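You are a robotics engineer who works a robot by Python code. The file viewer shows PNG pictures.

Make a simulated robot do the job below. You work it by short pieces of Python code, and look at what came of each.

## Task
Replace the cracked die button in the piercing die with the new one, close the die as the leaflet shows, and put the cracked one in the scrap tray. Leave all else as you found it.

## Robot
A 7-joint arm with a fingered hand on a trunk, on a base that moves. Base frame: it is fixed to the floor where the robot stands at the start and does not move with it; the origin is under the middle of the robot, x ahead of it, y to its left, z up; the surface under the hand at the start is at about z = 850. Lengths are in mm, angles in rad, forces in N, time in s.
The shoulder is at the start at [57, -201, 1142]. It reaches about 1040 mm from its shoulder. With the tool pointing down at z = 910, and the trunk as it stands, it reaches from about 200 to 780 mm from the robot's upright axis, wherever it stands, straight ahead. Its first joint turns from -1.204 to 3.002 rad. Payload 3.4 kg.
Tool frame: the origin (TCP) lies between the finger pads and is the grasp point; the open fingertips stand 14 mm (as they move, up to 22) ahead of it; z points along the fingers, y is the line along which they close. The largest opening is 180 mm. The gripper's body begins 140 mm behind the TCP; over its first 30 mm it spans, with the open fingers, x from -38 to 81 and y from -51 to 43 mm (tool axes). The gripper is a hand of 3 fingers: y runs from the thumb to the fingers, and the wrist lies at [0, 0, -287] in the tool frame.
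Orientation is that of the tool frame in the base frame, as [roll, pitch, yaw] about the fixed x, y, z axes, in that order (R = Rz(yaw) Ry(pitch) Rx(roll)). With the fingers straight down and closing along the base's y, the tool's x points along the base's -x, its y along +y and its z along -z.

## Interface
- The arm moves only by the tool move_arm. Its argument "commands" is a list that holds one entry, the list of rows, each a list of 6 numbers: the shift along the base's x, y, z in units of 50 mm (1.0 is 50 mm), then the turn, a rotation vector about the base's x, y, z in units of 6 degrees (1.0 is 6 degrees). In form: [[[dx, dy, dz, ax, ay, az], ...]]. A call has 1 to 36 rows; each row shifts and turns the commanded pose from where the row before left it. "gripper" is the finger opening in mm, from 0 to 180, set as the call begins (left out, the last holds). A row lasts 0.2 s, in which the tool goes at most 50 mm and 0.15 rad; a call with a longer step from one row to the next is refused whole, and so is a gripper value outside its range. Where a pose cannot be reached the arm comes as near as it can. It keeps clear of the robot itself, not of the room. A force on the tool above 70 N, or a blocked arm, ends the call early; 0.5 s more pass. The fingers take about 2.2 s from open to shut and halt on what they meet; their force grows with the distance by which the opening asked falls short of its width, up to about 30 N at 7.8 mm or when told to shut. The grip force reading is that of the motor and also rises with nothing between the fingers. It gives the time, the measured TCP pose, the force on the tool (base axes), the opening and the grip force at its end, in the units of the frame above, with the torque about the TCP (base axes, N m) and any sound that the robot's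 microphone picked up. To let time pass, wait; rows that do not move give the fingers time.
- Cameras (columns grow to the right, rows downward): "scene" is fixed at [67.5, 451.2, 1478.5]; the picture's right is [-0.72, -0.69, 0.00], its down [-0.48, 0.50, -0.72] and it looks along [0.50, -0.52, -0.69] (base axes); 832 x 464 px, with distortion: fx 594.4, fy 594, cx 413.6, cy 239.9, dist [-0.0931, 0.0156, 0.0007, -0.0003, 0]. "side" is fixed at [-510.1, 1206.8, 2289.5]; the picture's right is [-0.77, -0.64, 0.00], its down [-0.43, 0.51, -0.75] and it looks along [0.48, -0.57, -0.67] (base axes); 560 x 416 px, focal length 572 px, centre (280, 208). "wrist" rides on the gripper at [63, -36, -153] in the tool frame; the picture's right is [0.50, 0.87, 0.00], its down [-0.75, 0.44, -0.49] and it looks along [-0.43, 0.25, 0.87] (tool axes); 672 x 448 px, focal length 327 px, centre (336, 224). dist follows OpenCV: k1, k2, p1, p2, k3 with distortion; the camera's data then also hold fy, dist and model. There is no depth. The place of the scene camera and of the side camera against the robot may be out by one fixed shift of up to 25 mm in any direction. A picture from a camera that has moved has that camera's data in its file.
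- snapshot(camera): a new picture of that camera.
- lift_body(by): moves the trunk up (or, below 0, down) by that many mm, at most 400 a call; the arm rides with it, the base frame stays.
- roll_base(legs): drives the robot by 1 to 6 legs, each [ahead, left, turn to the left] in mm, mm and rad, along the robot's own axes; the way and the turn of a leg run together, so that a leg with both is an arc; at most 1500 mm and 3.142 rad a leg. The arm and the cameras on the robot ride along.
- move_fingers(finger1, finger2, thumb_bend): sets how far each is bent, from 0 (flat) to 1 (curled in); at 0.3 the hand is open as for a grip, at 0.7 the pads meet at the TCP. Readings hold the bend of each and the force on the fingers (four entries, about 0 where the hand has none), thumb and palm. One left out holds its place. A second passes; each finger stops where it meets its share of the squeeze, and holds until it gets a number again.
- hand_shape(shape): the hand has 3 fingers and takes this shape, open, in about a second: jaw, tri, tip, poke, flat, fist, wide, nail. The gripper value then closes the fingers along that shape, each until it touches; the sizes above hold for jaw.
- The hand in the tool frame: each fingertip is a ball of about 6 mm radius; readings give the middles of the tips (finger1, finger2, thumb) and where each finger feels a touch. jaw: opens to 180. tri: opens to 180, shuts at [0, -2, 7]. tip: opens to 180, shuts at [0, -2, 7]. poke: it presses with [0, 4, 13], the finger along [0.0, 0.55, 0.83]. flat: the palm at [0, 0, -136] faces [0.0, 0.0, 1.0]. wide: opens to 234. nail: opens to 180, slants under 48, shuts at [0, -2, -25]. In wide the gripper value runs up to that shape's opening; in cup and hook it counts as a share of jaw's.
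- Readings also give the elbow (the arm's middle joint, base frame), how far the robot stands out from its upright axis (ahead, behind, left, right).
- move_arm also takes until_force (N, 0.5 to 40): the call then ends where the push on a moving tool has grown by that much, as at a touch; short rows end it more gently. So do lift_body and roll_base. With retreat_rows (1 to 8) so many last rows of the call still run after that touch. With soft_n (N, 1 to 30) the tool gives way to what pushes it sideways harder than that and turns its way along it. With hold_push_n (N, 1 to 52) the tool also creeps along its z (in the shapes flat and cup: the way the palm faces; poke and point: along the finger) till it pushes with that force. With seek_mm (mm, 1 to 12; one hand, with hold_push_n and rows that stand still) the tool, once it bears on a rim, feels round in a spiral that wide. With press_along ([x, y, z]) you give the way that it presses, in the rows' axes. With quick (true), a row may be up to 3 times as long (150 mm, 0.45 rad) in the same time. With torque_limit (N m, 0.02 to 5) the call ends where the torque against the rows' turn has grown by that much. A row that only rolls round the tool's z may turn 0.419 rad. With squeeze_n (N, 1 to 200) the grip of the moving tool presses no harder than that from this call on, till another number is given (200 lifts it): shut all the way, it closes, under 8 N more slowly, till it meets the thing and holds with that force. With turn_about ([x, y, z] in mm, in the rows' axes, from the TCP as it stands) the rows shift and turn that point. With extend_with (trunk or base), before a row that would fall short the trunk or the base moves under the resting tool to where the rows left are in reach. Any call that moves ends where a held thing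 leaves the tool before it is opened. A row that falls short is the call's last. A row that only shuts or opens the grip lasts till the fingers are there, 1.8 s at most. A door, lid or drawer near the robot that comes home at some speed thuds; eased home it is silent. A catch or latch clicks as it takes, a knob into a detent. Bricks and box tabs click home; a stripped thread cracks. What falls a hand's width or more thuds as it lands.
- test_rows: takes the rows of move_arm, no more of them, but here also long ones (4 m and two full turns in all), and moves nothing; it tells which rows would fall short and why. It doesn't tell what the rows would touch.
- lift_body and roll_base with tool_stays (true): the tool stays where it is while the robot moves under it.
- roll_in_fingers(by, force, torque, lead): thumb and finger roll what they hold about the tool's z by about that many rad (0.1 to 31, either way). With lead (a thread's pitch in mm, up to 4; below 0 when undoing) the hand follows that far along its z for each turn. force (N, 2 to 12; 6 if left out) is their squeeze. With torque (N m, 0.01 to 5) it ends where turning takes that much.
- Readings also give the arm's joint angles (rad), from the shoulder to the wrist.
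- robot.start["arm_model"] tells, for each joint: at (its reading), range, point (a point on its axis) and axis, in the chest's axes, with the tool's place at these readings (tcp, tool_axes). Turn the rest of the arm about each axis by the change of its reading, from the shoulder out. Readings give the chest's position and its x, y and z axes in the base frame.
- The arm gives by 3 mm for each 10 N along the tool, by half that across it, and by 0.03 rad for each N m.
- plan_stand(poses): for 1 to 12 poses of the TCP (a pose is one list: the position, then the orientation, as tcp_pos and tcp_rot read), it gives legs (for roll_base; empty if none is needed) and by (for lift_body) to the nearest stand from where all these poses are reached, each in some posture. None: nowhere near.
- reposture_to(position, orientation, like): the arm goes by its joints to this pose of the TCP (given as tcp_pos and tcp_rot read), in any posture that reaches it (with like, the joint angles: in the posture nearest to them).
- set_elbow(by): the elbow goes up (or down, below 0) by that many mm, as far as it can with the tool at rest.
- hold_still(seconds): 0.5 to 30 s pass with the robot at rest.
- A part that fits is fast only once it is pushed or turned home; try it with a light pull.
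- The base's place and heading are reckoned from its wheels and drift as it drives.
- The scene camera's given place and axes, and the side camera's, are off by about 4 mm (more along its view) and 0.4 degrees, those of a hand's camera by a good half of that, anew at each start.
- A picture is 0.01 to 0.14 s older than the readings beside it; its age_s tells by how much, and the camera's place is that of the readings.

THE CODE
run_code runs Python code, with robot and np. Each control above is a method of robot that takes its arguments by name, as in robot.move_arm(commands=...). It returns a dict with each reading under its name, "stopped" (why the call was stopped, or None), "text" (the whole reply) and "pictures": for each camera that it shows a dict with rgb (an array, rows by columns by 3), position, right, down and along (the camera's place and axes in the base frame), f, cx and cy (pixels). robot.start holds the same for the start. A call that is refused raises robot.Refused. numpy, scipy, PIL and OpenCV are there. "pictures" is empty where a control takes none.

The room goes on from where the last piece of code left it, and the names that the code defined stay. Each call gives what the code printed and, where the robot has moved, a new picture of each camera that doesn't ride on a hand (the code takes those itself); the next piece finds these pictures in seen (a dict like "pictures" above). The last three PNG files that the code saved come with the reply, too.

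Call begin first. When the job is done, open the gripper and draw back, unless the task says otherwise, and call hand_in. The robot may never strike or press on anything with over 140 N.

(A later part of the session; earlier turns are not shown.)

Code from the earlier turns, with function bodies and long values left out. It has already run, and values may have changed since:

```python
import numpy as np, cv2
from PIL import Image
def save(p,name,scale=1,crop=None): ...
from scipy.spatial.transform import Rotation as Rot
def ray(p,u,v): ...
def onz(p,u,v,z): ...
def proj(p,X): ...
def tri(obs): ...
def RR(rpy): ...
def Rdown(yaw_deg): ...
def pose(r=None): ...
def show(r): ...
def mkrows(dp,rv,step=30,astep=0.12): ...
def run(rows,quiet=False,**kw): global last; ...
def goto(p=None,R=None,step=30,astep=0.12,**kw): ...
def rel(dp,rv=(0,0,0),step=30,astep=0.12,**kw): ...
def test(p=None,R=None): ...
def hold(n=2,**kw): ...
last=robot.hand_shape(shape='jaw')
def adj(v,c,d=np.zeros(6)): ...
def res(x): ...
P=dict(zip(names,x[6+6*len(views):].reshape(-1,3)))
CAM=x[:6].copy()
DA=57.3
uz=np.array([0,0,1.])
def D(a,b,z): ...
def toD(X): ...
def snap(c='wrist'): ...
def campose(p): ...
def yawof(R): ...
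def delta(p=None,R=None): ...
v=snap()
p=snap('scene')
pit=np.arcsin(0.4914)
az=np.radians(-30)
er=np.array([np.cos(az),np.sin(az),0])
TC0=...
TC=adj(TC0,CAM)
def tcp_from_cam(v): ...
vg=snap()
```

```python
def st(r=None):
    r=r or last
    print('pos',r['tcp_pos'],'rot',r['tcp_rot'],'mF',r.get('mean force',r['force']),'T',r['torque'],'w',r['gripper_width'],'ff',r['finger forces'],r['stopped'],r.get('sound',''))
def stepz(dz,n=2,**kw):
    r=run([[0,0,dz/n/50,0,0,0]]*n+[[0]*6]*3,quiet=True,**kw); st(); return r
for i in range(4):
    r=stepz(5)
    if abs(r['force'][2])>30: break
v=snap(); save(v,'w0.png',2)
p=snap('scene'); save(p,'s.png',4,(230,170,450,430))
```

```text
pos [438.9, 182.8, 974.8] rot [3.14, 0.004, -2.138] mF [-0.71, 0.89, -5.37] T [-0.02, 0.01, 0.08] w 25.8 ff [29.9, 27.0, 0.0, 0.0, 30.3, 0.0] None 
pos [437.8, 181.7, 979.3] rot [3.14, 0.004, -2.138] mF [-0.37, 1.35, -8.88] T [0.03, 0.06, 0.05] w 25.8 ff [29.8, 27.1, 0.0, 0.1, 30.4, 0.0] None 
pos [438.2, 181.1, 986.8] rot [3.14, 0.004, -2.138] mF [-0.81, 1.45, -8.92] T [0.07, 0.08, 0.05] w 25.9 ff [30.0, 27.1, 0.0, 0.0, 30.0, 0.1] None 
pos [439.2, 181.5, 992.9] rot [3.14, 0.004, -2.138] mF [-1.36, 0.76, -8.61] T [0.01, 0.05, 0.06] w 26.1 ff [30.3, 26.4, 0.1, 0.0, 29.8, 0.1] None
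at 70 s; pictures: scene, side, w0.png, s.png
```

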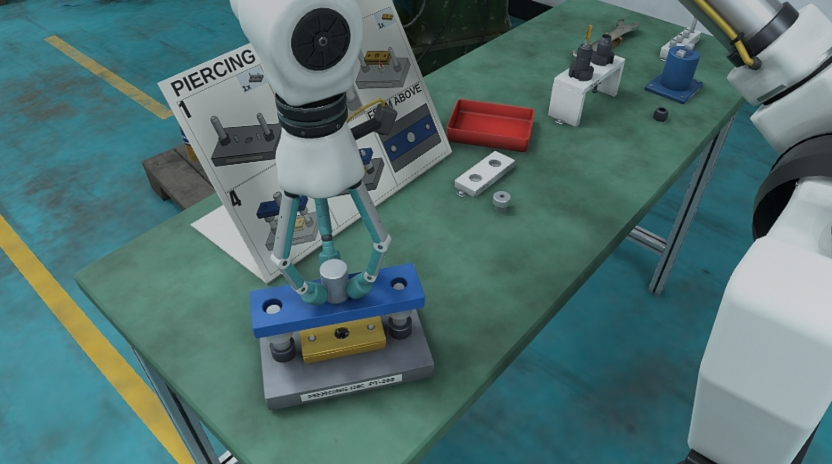

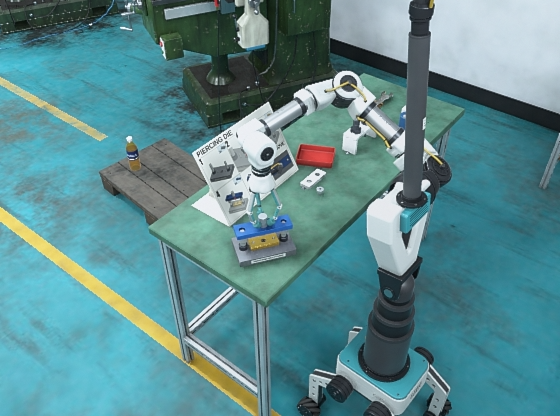

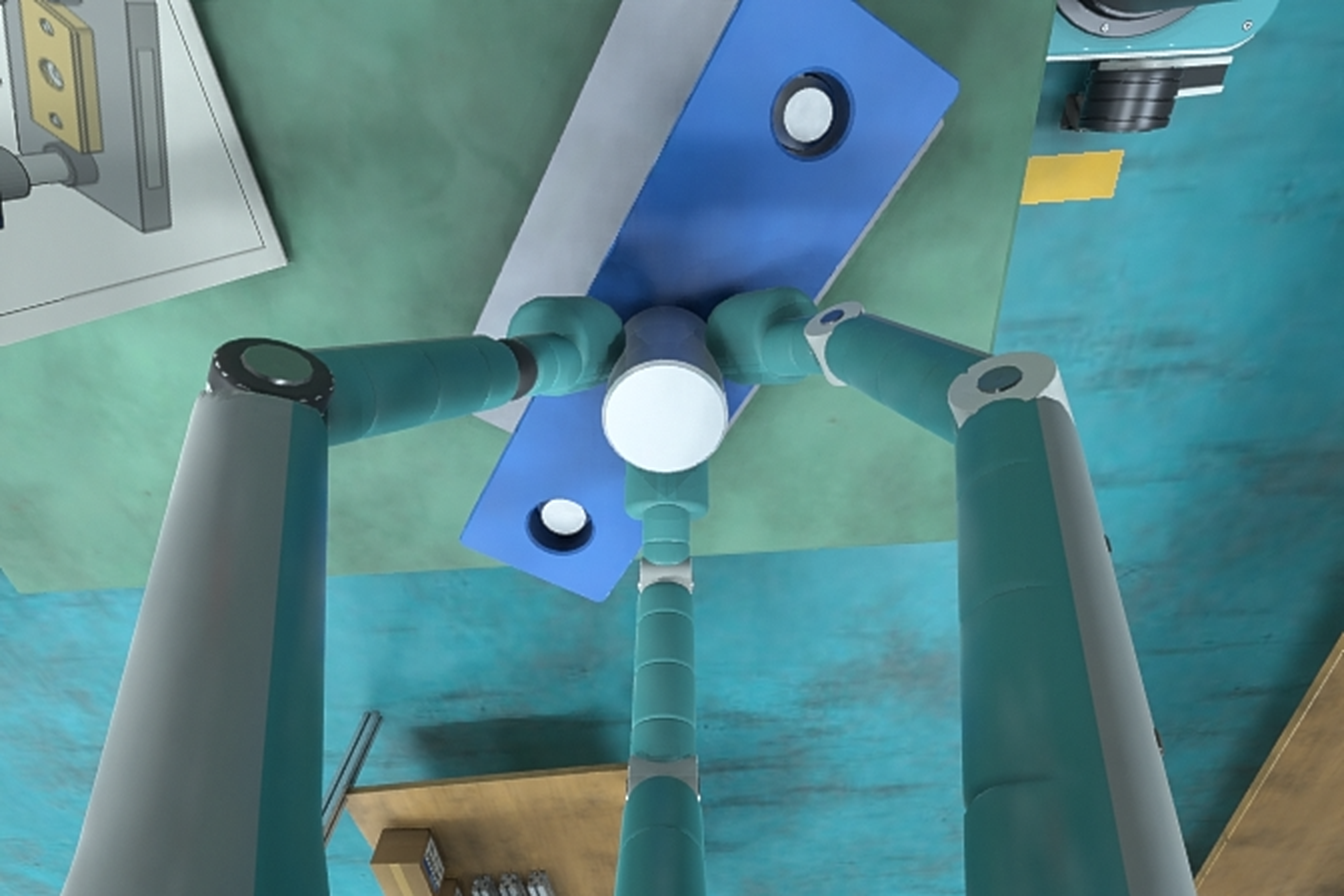

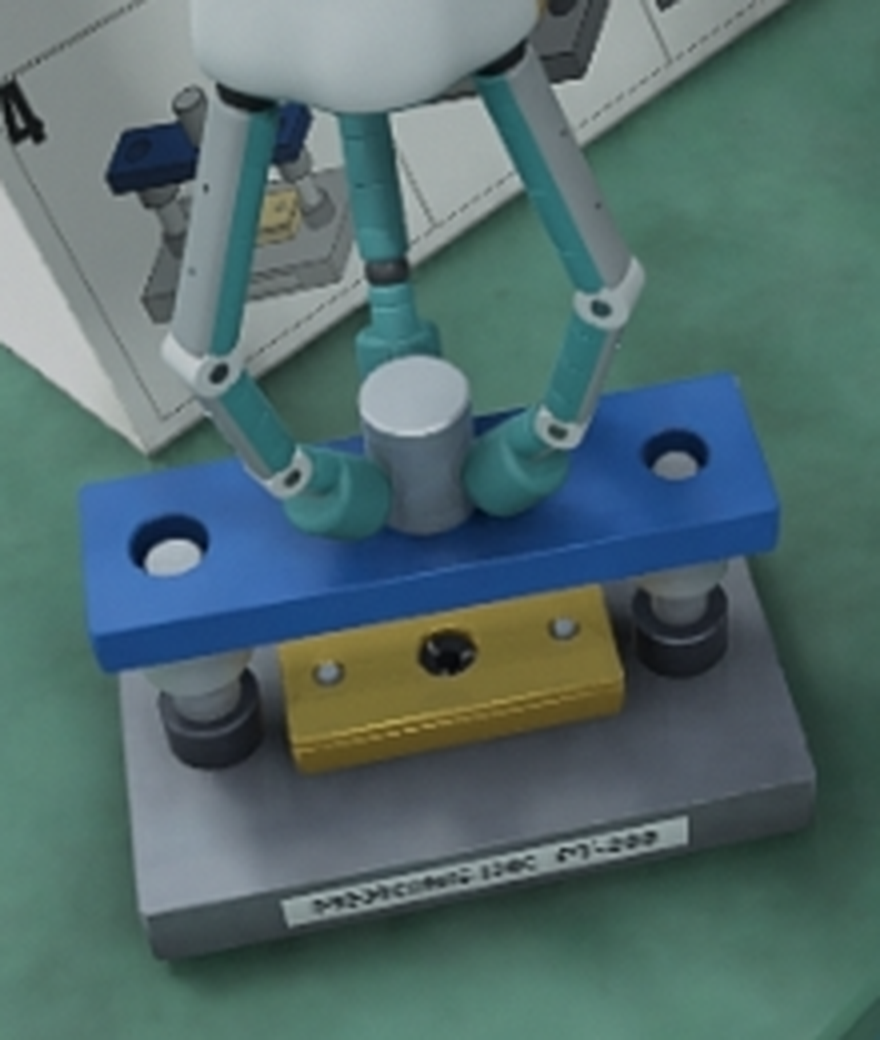

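```python
REF=[(20,v)]
h=20
for dz in [10,10,10,10,10,10,15]:
    r=stepz(dz,3); h+=dz
    REF.append((h,snap()))
    if abs(r['force'][2])>20: break
save(REF[-1][1],'w0.png',2)
p=snap('scene'); save(p,'s.png',4,(230,170,450,430))
p=snap('side'); save(p,'s2.png',6,(210,150,320,280))
```

```text
pos [439.6, 182.3, 1002.2] rot [3.14, 0.002, -2.138] mF [-1.83, 0.53, -9.12] T [0.03, 0.06, 0.04] w 26.2 ff [30.5, 26.6, 0.0, 0.0, 30.1, 0.0] None 
pos [439.3, 182.9, 1013.5] rot [-3.137, 0.002, -2.141] mF [-1.1, 0.49, -8.5] T [0.04, 0.09, 0.08] w 26.1 ff [30.6, 26.4, 0.0, 0.0, 30.7, 0.0] None 
pos [438.7, 182.2, 1021.4] rot [-3.137, -0.001, -2.146] mF [-0.52, 0.2, -8.59] T [-0.01, 0.03, 0.08] w 25.5 ff [29.4, 25.5, 0.1, 0.1, 29.7, 0.1] None 
pos [439.4, 180.9, 1032.7] rot [-3.137, 0.001, -2.146] mF [-0.16, 0.07, -8.15] T [0.05, -0.04, 0.04] w 25.6 ff [28.7, 26.1, 0.1, 0.1, 30.2, 0.0] None 
pos [440.9, 180.8, 1041.5] rot [-3.135, -0.001, -2.148] mF [0.17, 0.12, -8.49] T [0.02, 0.0, -0.02] w 26.5 ff [29.3, 26.3, 0.1, 0.0, 30.2, 0.0] None 
pos [439.4, 181.6, 1051.9] rot [-3.135, -0.001, -2.148] mF [-0.09, 0.46, -8.23] T [-0.01, 0.0, 0.04] w 26.5 ff [30.3, 24.8, 0.0, 0.0, 30.7, 0.1] None 
pos [439.0, 180.6, 1065.7] rot [-3.135, -0.001, -2.148] mF [0.19, -0.13, -8.18] T [-0.01, 0.01, 0.02] w 26.2 ff [30.6, 24.6, 0.1, 0.0, 30.6, 0.1] None
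at 80 s; pictures: scene, side, w0.png, s.png, s2.png
```

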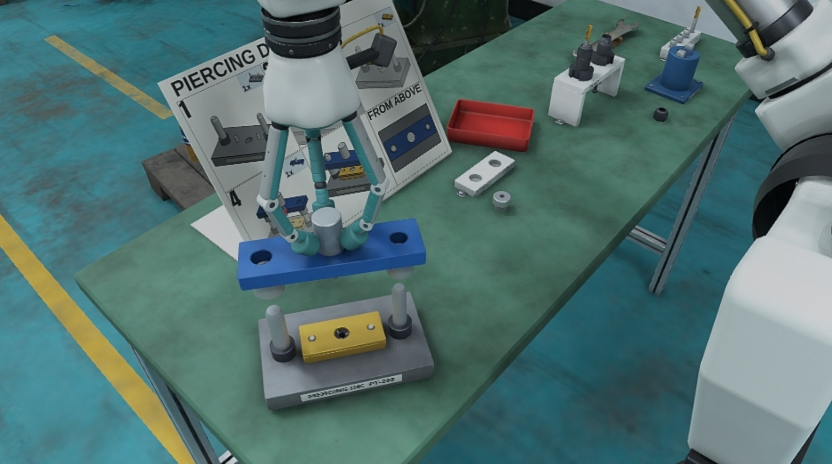

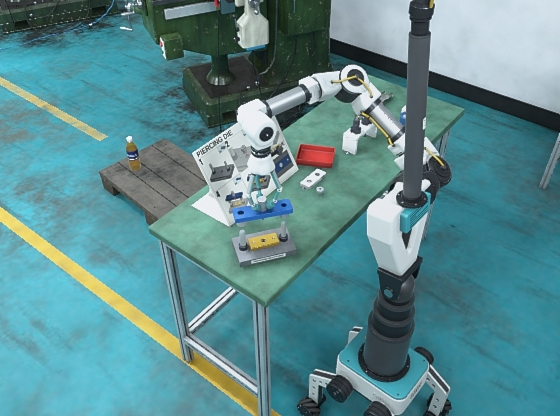

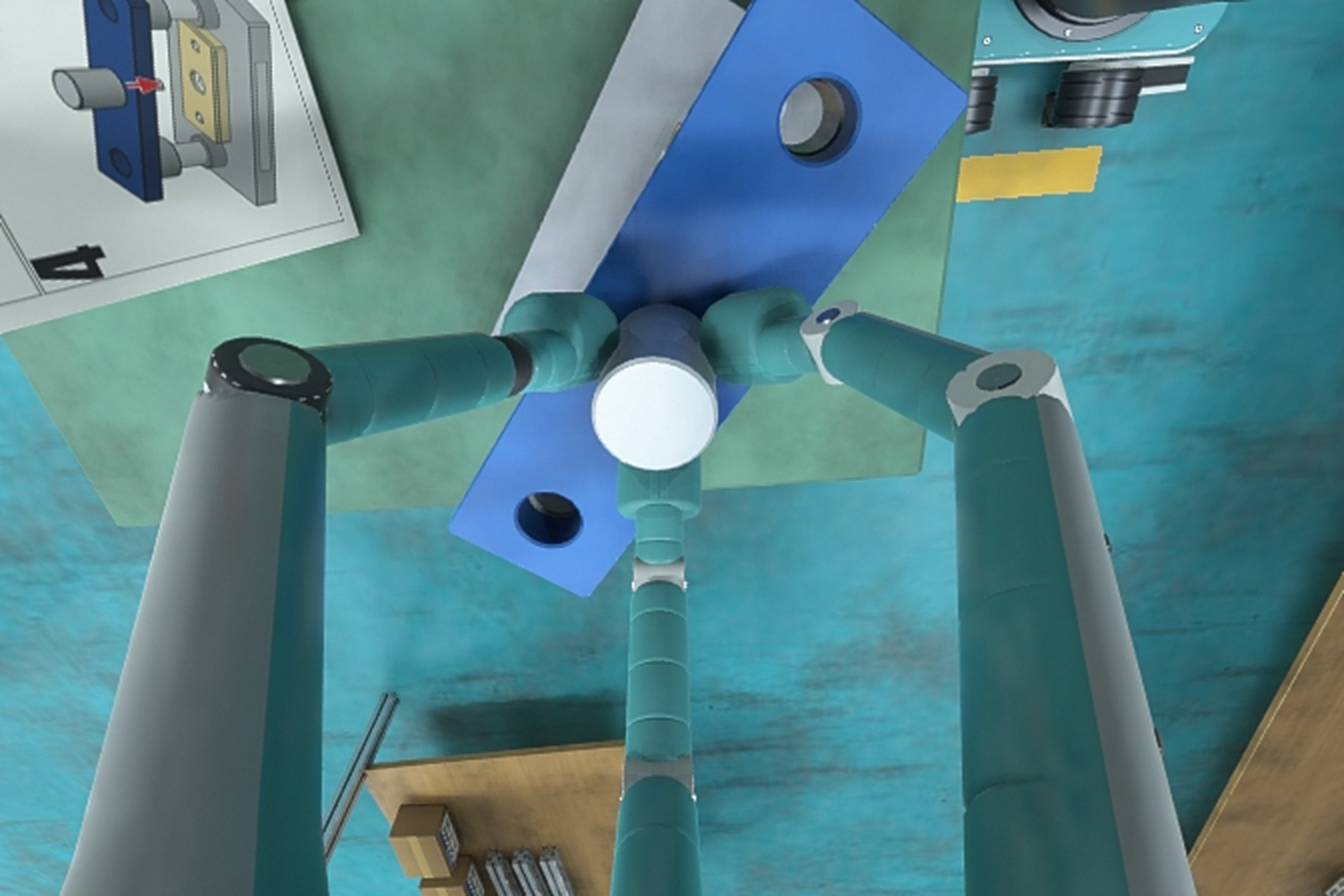

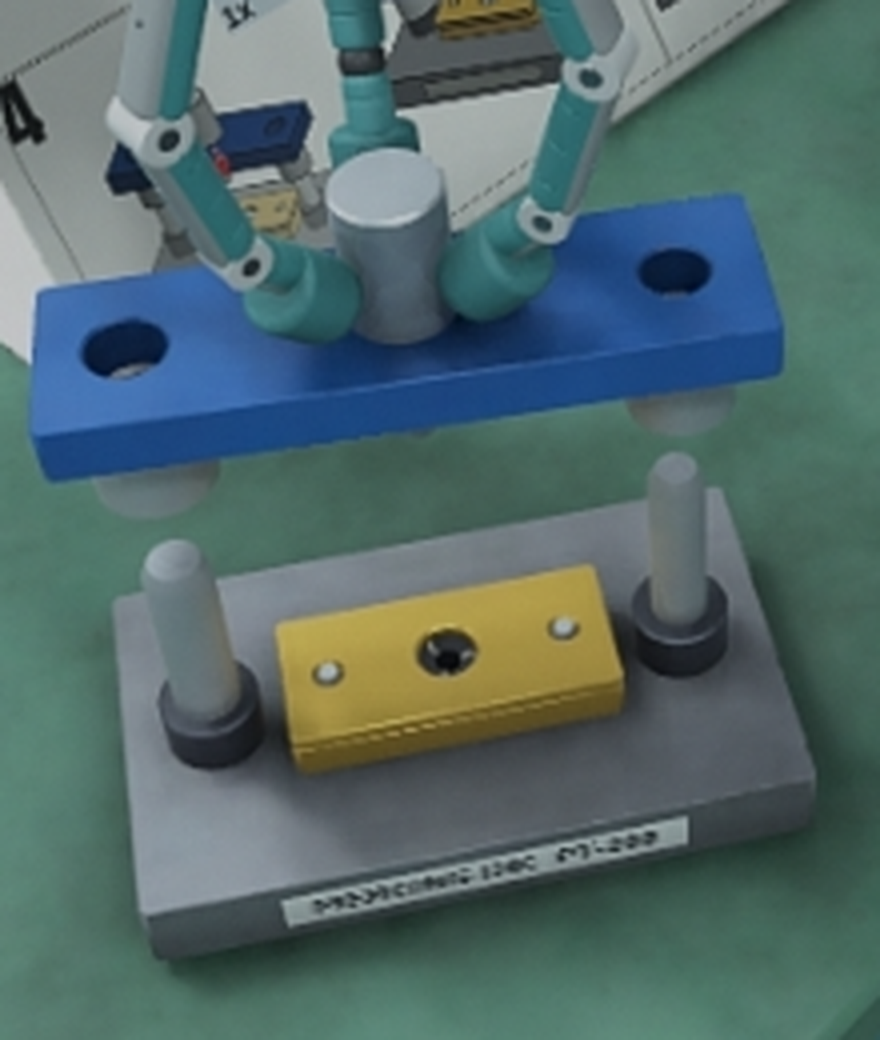

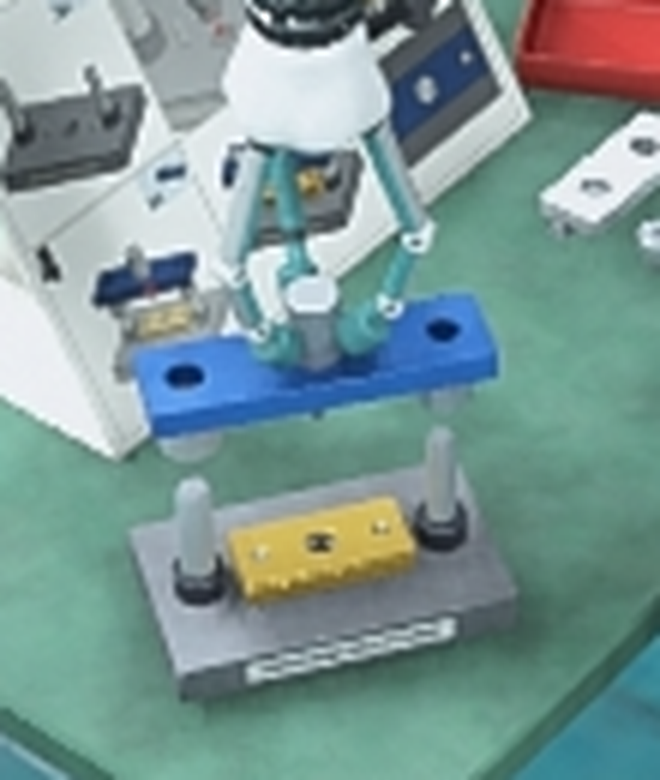

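```python
rel([0,0,10],step=5)
goto([420,-60,1076],step=12)
hold(3); st()
v=snap(); save(v,'w0.png',2)
p=snap('scene'); save(p,'s.png',6,(390,70,590,230)); ps=p
p=snap('side'); save(p,'s2.png',8,(260,120,370,220)); pd=p
```

```text
t 81.6 stop stopped in row 2: the held thing left the tool; the commanded pose is now the measured one pos [436.9, 181.7, 1080.3] rot [-3.135, 0.001, -2.148] F [-0.5, 0.4, 0.4] T [0.01, 0.01, -0.01] w 0.0 gf 30.2
t 82.6 stop stopped in row 1: the held thing left the tool; the commanded pose is now the measured one pos [437.2, 181.5, 1081.0] rot [-3.135, -0.001, -2.148] F [-0.3, 0.2, -0.1] T [-0.06, 0.01, 0.0] w 0.0 gf 29.6
t 83.6 stop None pos [437.3, 181.3, 1081.1] rot [-3.135, -0.001, -2.148] F [0.7, 0.9, -0.5] T [0.0, 0.03, 0.01] w 0.0 gf 29.8
pos [437.3, 181.3, 1081.1] rot [-3.135, -0.001, -2.148] mF [-0.34, 0.22, -0.06] T [0.0, 0.03, 0.01] w 0.0 ff [0.0, 0.0, 0.0, 0.0, 0.1, 0.0] None
at 87 s; pictures: scene, side, w0.png, s.png, s2.png
```

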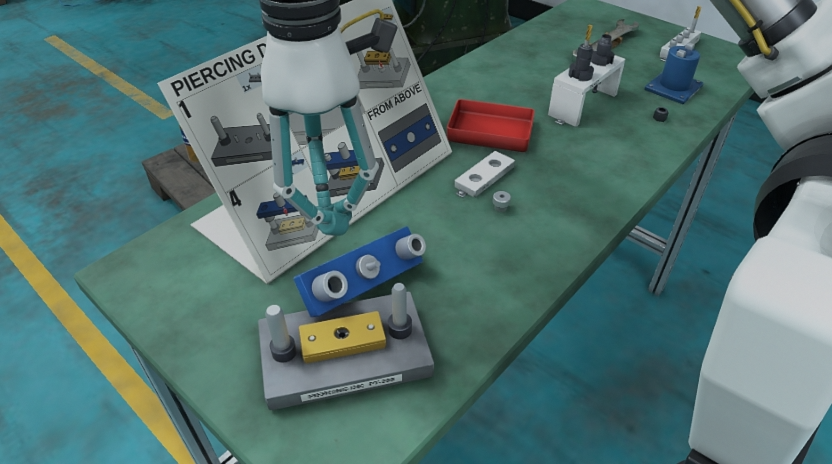

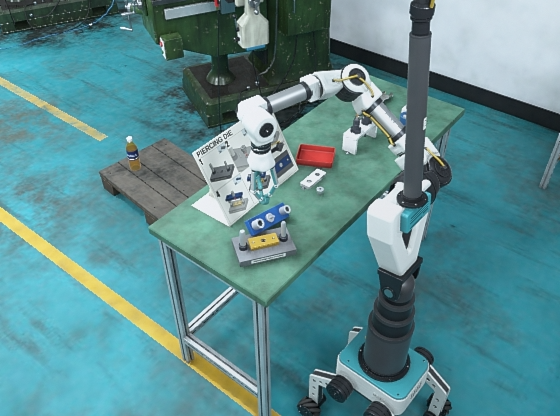

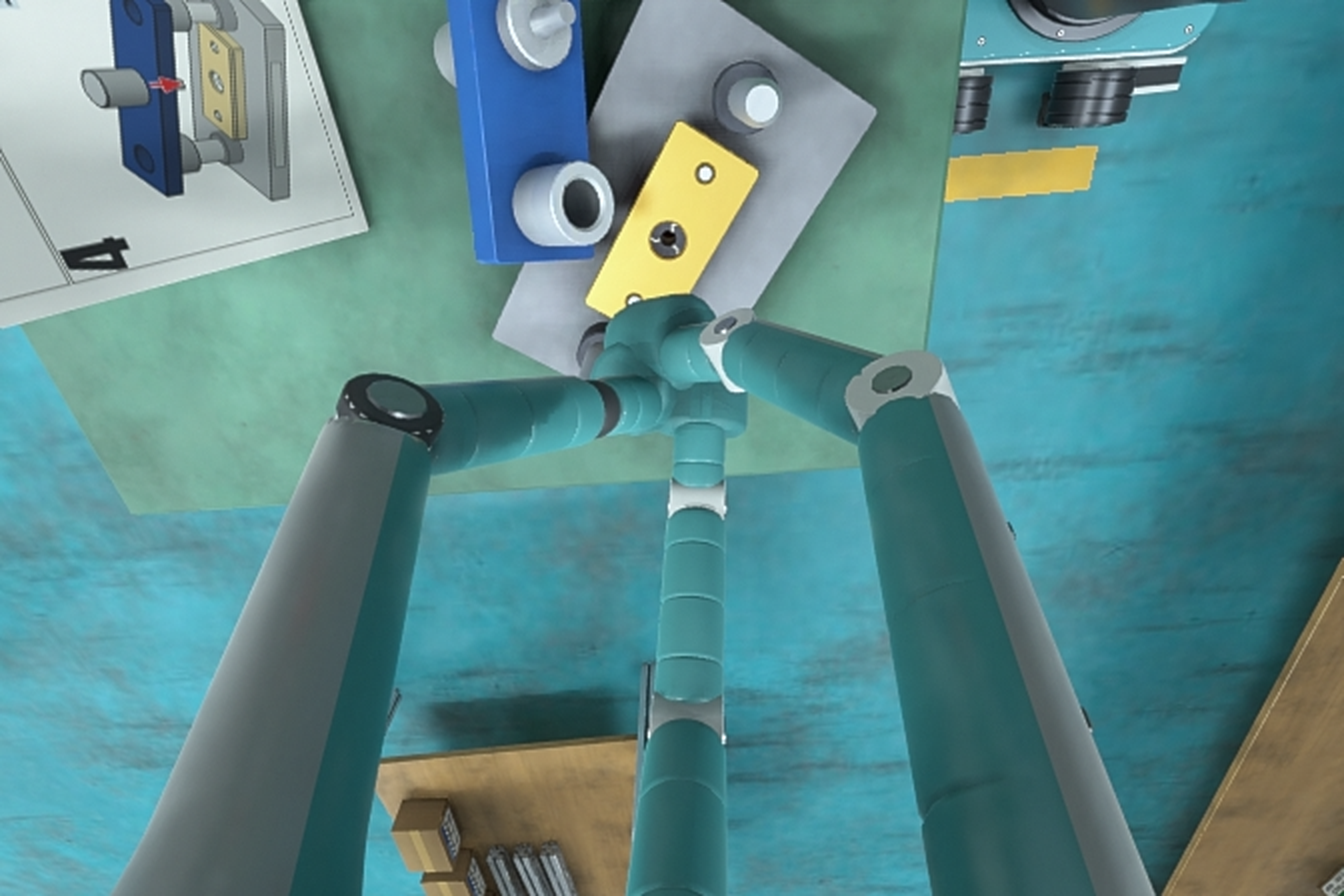

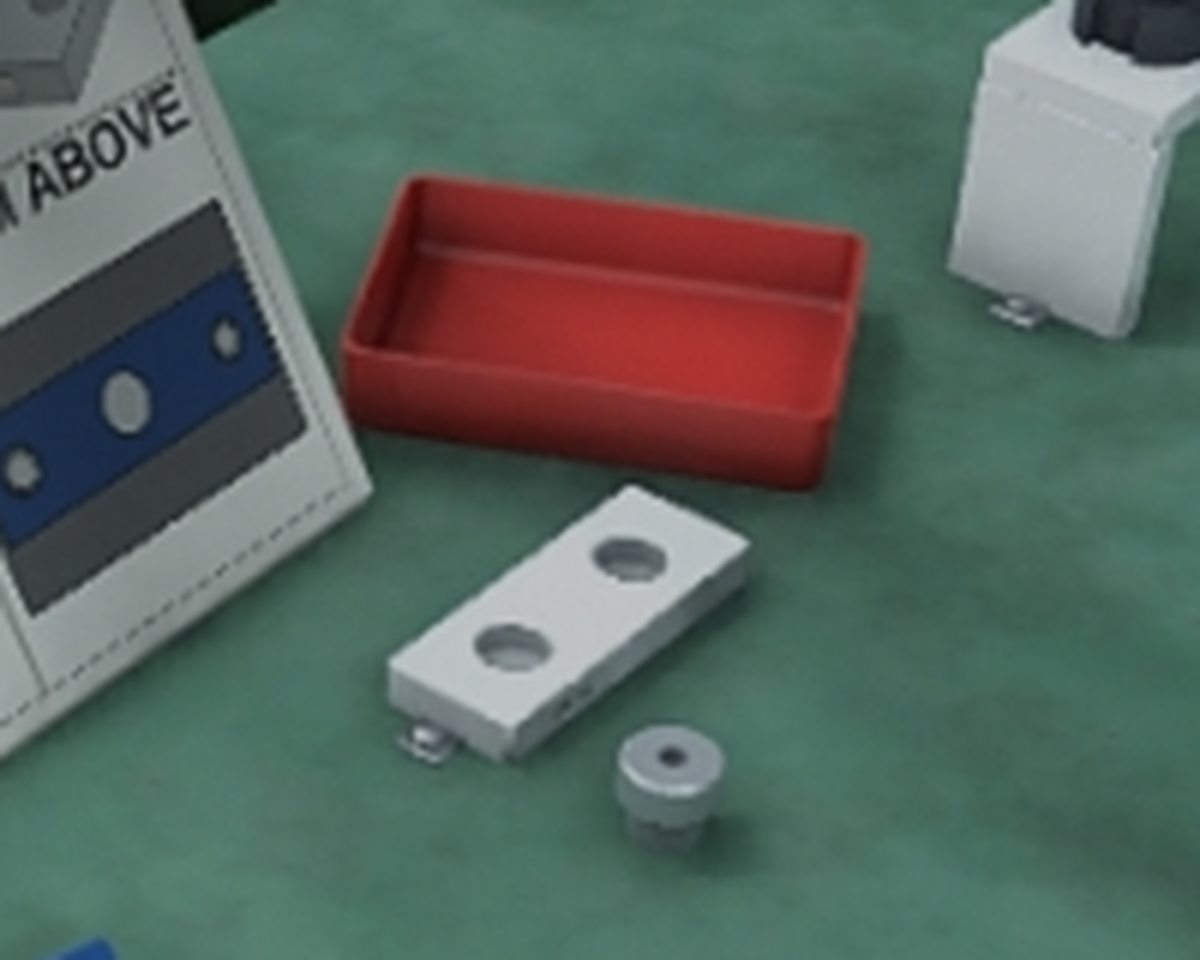

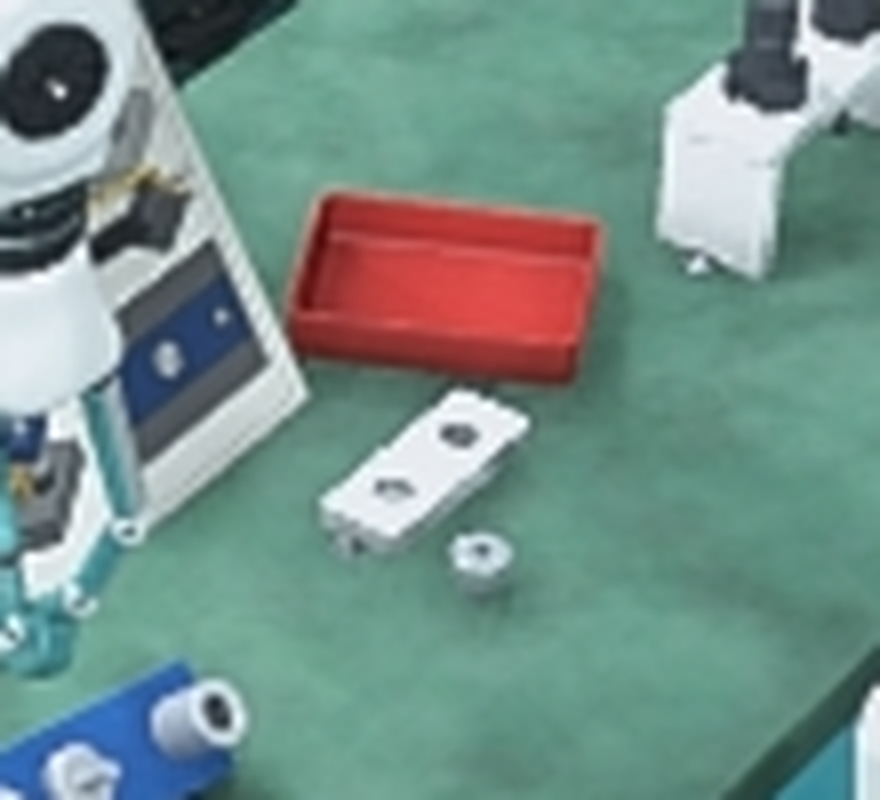

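```python
print(last['text'])
ims=[np.array(Image.fromarray(q['rgb']).crop((230,120,440,300)).resize((420,360),Image.LANCZOS)) for q in [vg]+[r[1] for r in REF]]
Image.fromarray(np.vstack([np.hstack(ims[0:3]),np.hstack(ims[3:6]),np.hstack(ims[6:9])])).save('a.png')
save(ps,'s.png',5,(240,200,460,420))
save(pd,'s2.png',9,(215,180,325,280))
```

```text
time: 83.6
tcp_pos: [437.3, 181.3, 1081.1]
tcp_rot: [-3.135, -0.001, -2.148]
force: [0.7, 0.9, -0.5]
mean force: [-0.34, 0.22, -0.06]
torque: [0.0, 0.03, 0.01]
gripper_width: 0.0
grip_force: 29.8
shape: jaw
bend: [0.73, 0.75, 0.7]
finger forces: [0.0, 0.0, 0.0, 0.0, 0.1, 0.0]
fingertips: [[2.0, -13.4, 4.5], [14.6, 2.1, 1.2], [0.3, 5.3, 4.3]]
joint angles: [2.361, -0.005, -1.826, 1.372, -0.873, 1.496, 1.838]
elbow: [363.2, -167.8, 1375.4]
joints allow a turn about the tool's z of: [1.745, -4.887]
trunk travel left (down, up): [-252.0, 290.0]
robot x, y, heading: [-3.5, -1.5, 0.005]
stands out: [546.0, 255.0, 238.0, 266.0]
chest position: [40.1, -1.3, 1145.7]
chest axes: [[0.9922, 0.0002, -0.1247], [0.0, 1.0, 0.0012], [0.1247, -0.0012, 0.9922]]
at 87 s; pictures: a.png, s.png, s2.png
```

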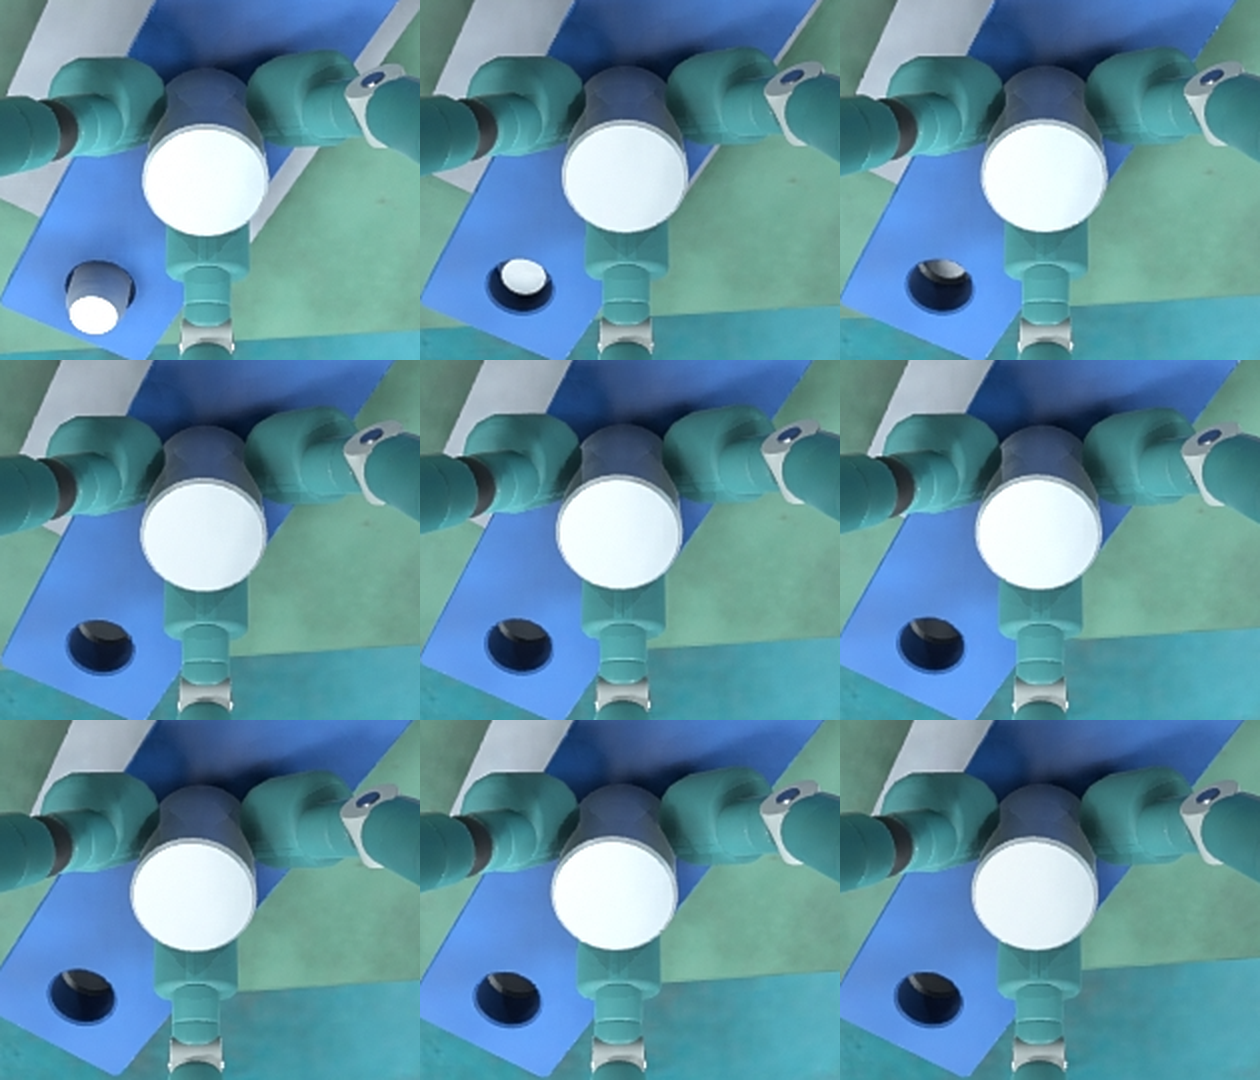

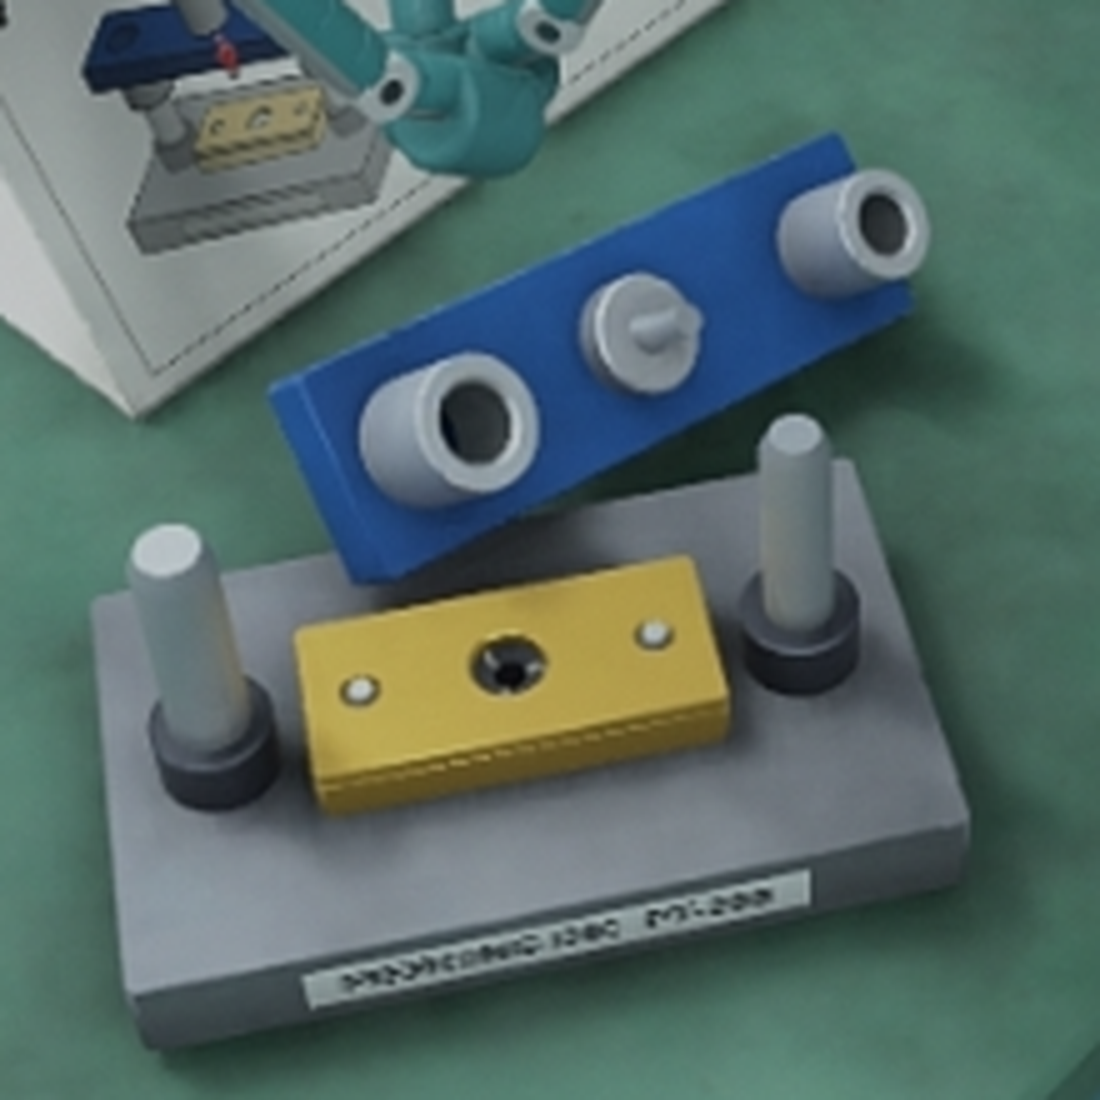

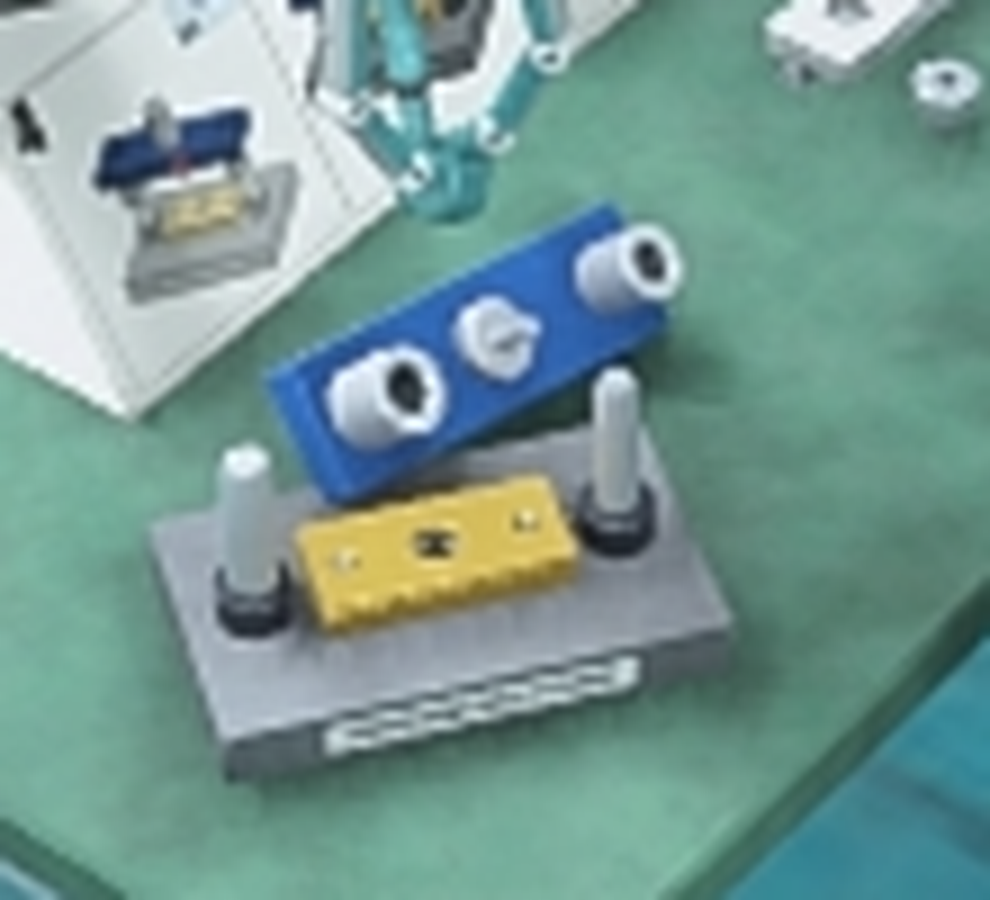

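```python
hold(1,gripper=180)
W=[]
for yaw,p in [(57,[470,90,1040]),(140,[490,110,1030]),(215,[480,130,1040])]:
    goto(p,Rdown(yaw)); hold(2,quiet=True)
    W.append(snap())
for i,v in enumerate(W): save(v,f'v{i}.png',2)
```

```text
t 89.7 stop None pos [437.3, 181.3, 1081.2] rot [-3.135, 0.001, -2.148] F [-0.2, -0.4, 0.6] T [-0.01, 0.01, 0.0] w 179.2 gf 0.1
t 91.2 stop None pos [470.9, 87.1, 1037.5] rot [3.14, 0.001, -2.148] F [-1.0, 0.6, 0.6] T [-0.01, -0.02, 0.03] w 179.2 gf 0.0
t 94.8 stop None pos [491.1, 113.2, 1029.8] rot [3.14, -0.003, -0.699] F [0.8, -0.3, 0.3] T [-0.01, 0.0, -0.01] w 179.2 gf 0.0
t 98.0 stop None pos [479.5, 128.7, 1038.8] rot [-3.135, 0.004, 0.612] F [-0.1, 0.2, 0.2] T [-0.02, -0.01, 0.02] w 179.2 gf 0.1
at 98 s; pictures: scene, side, v0.png, v1.png, v2.png
```

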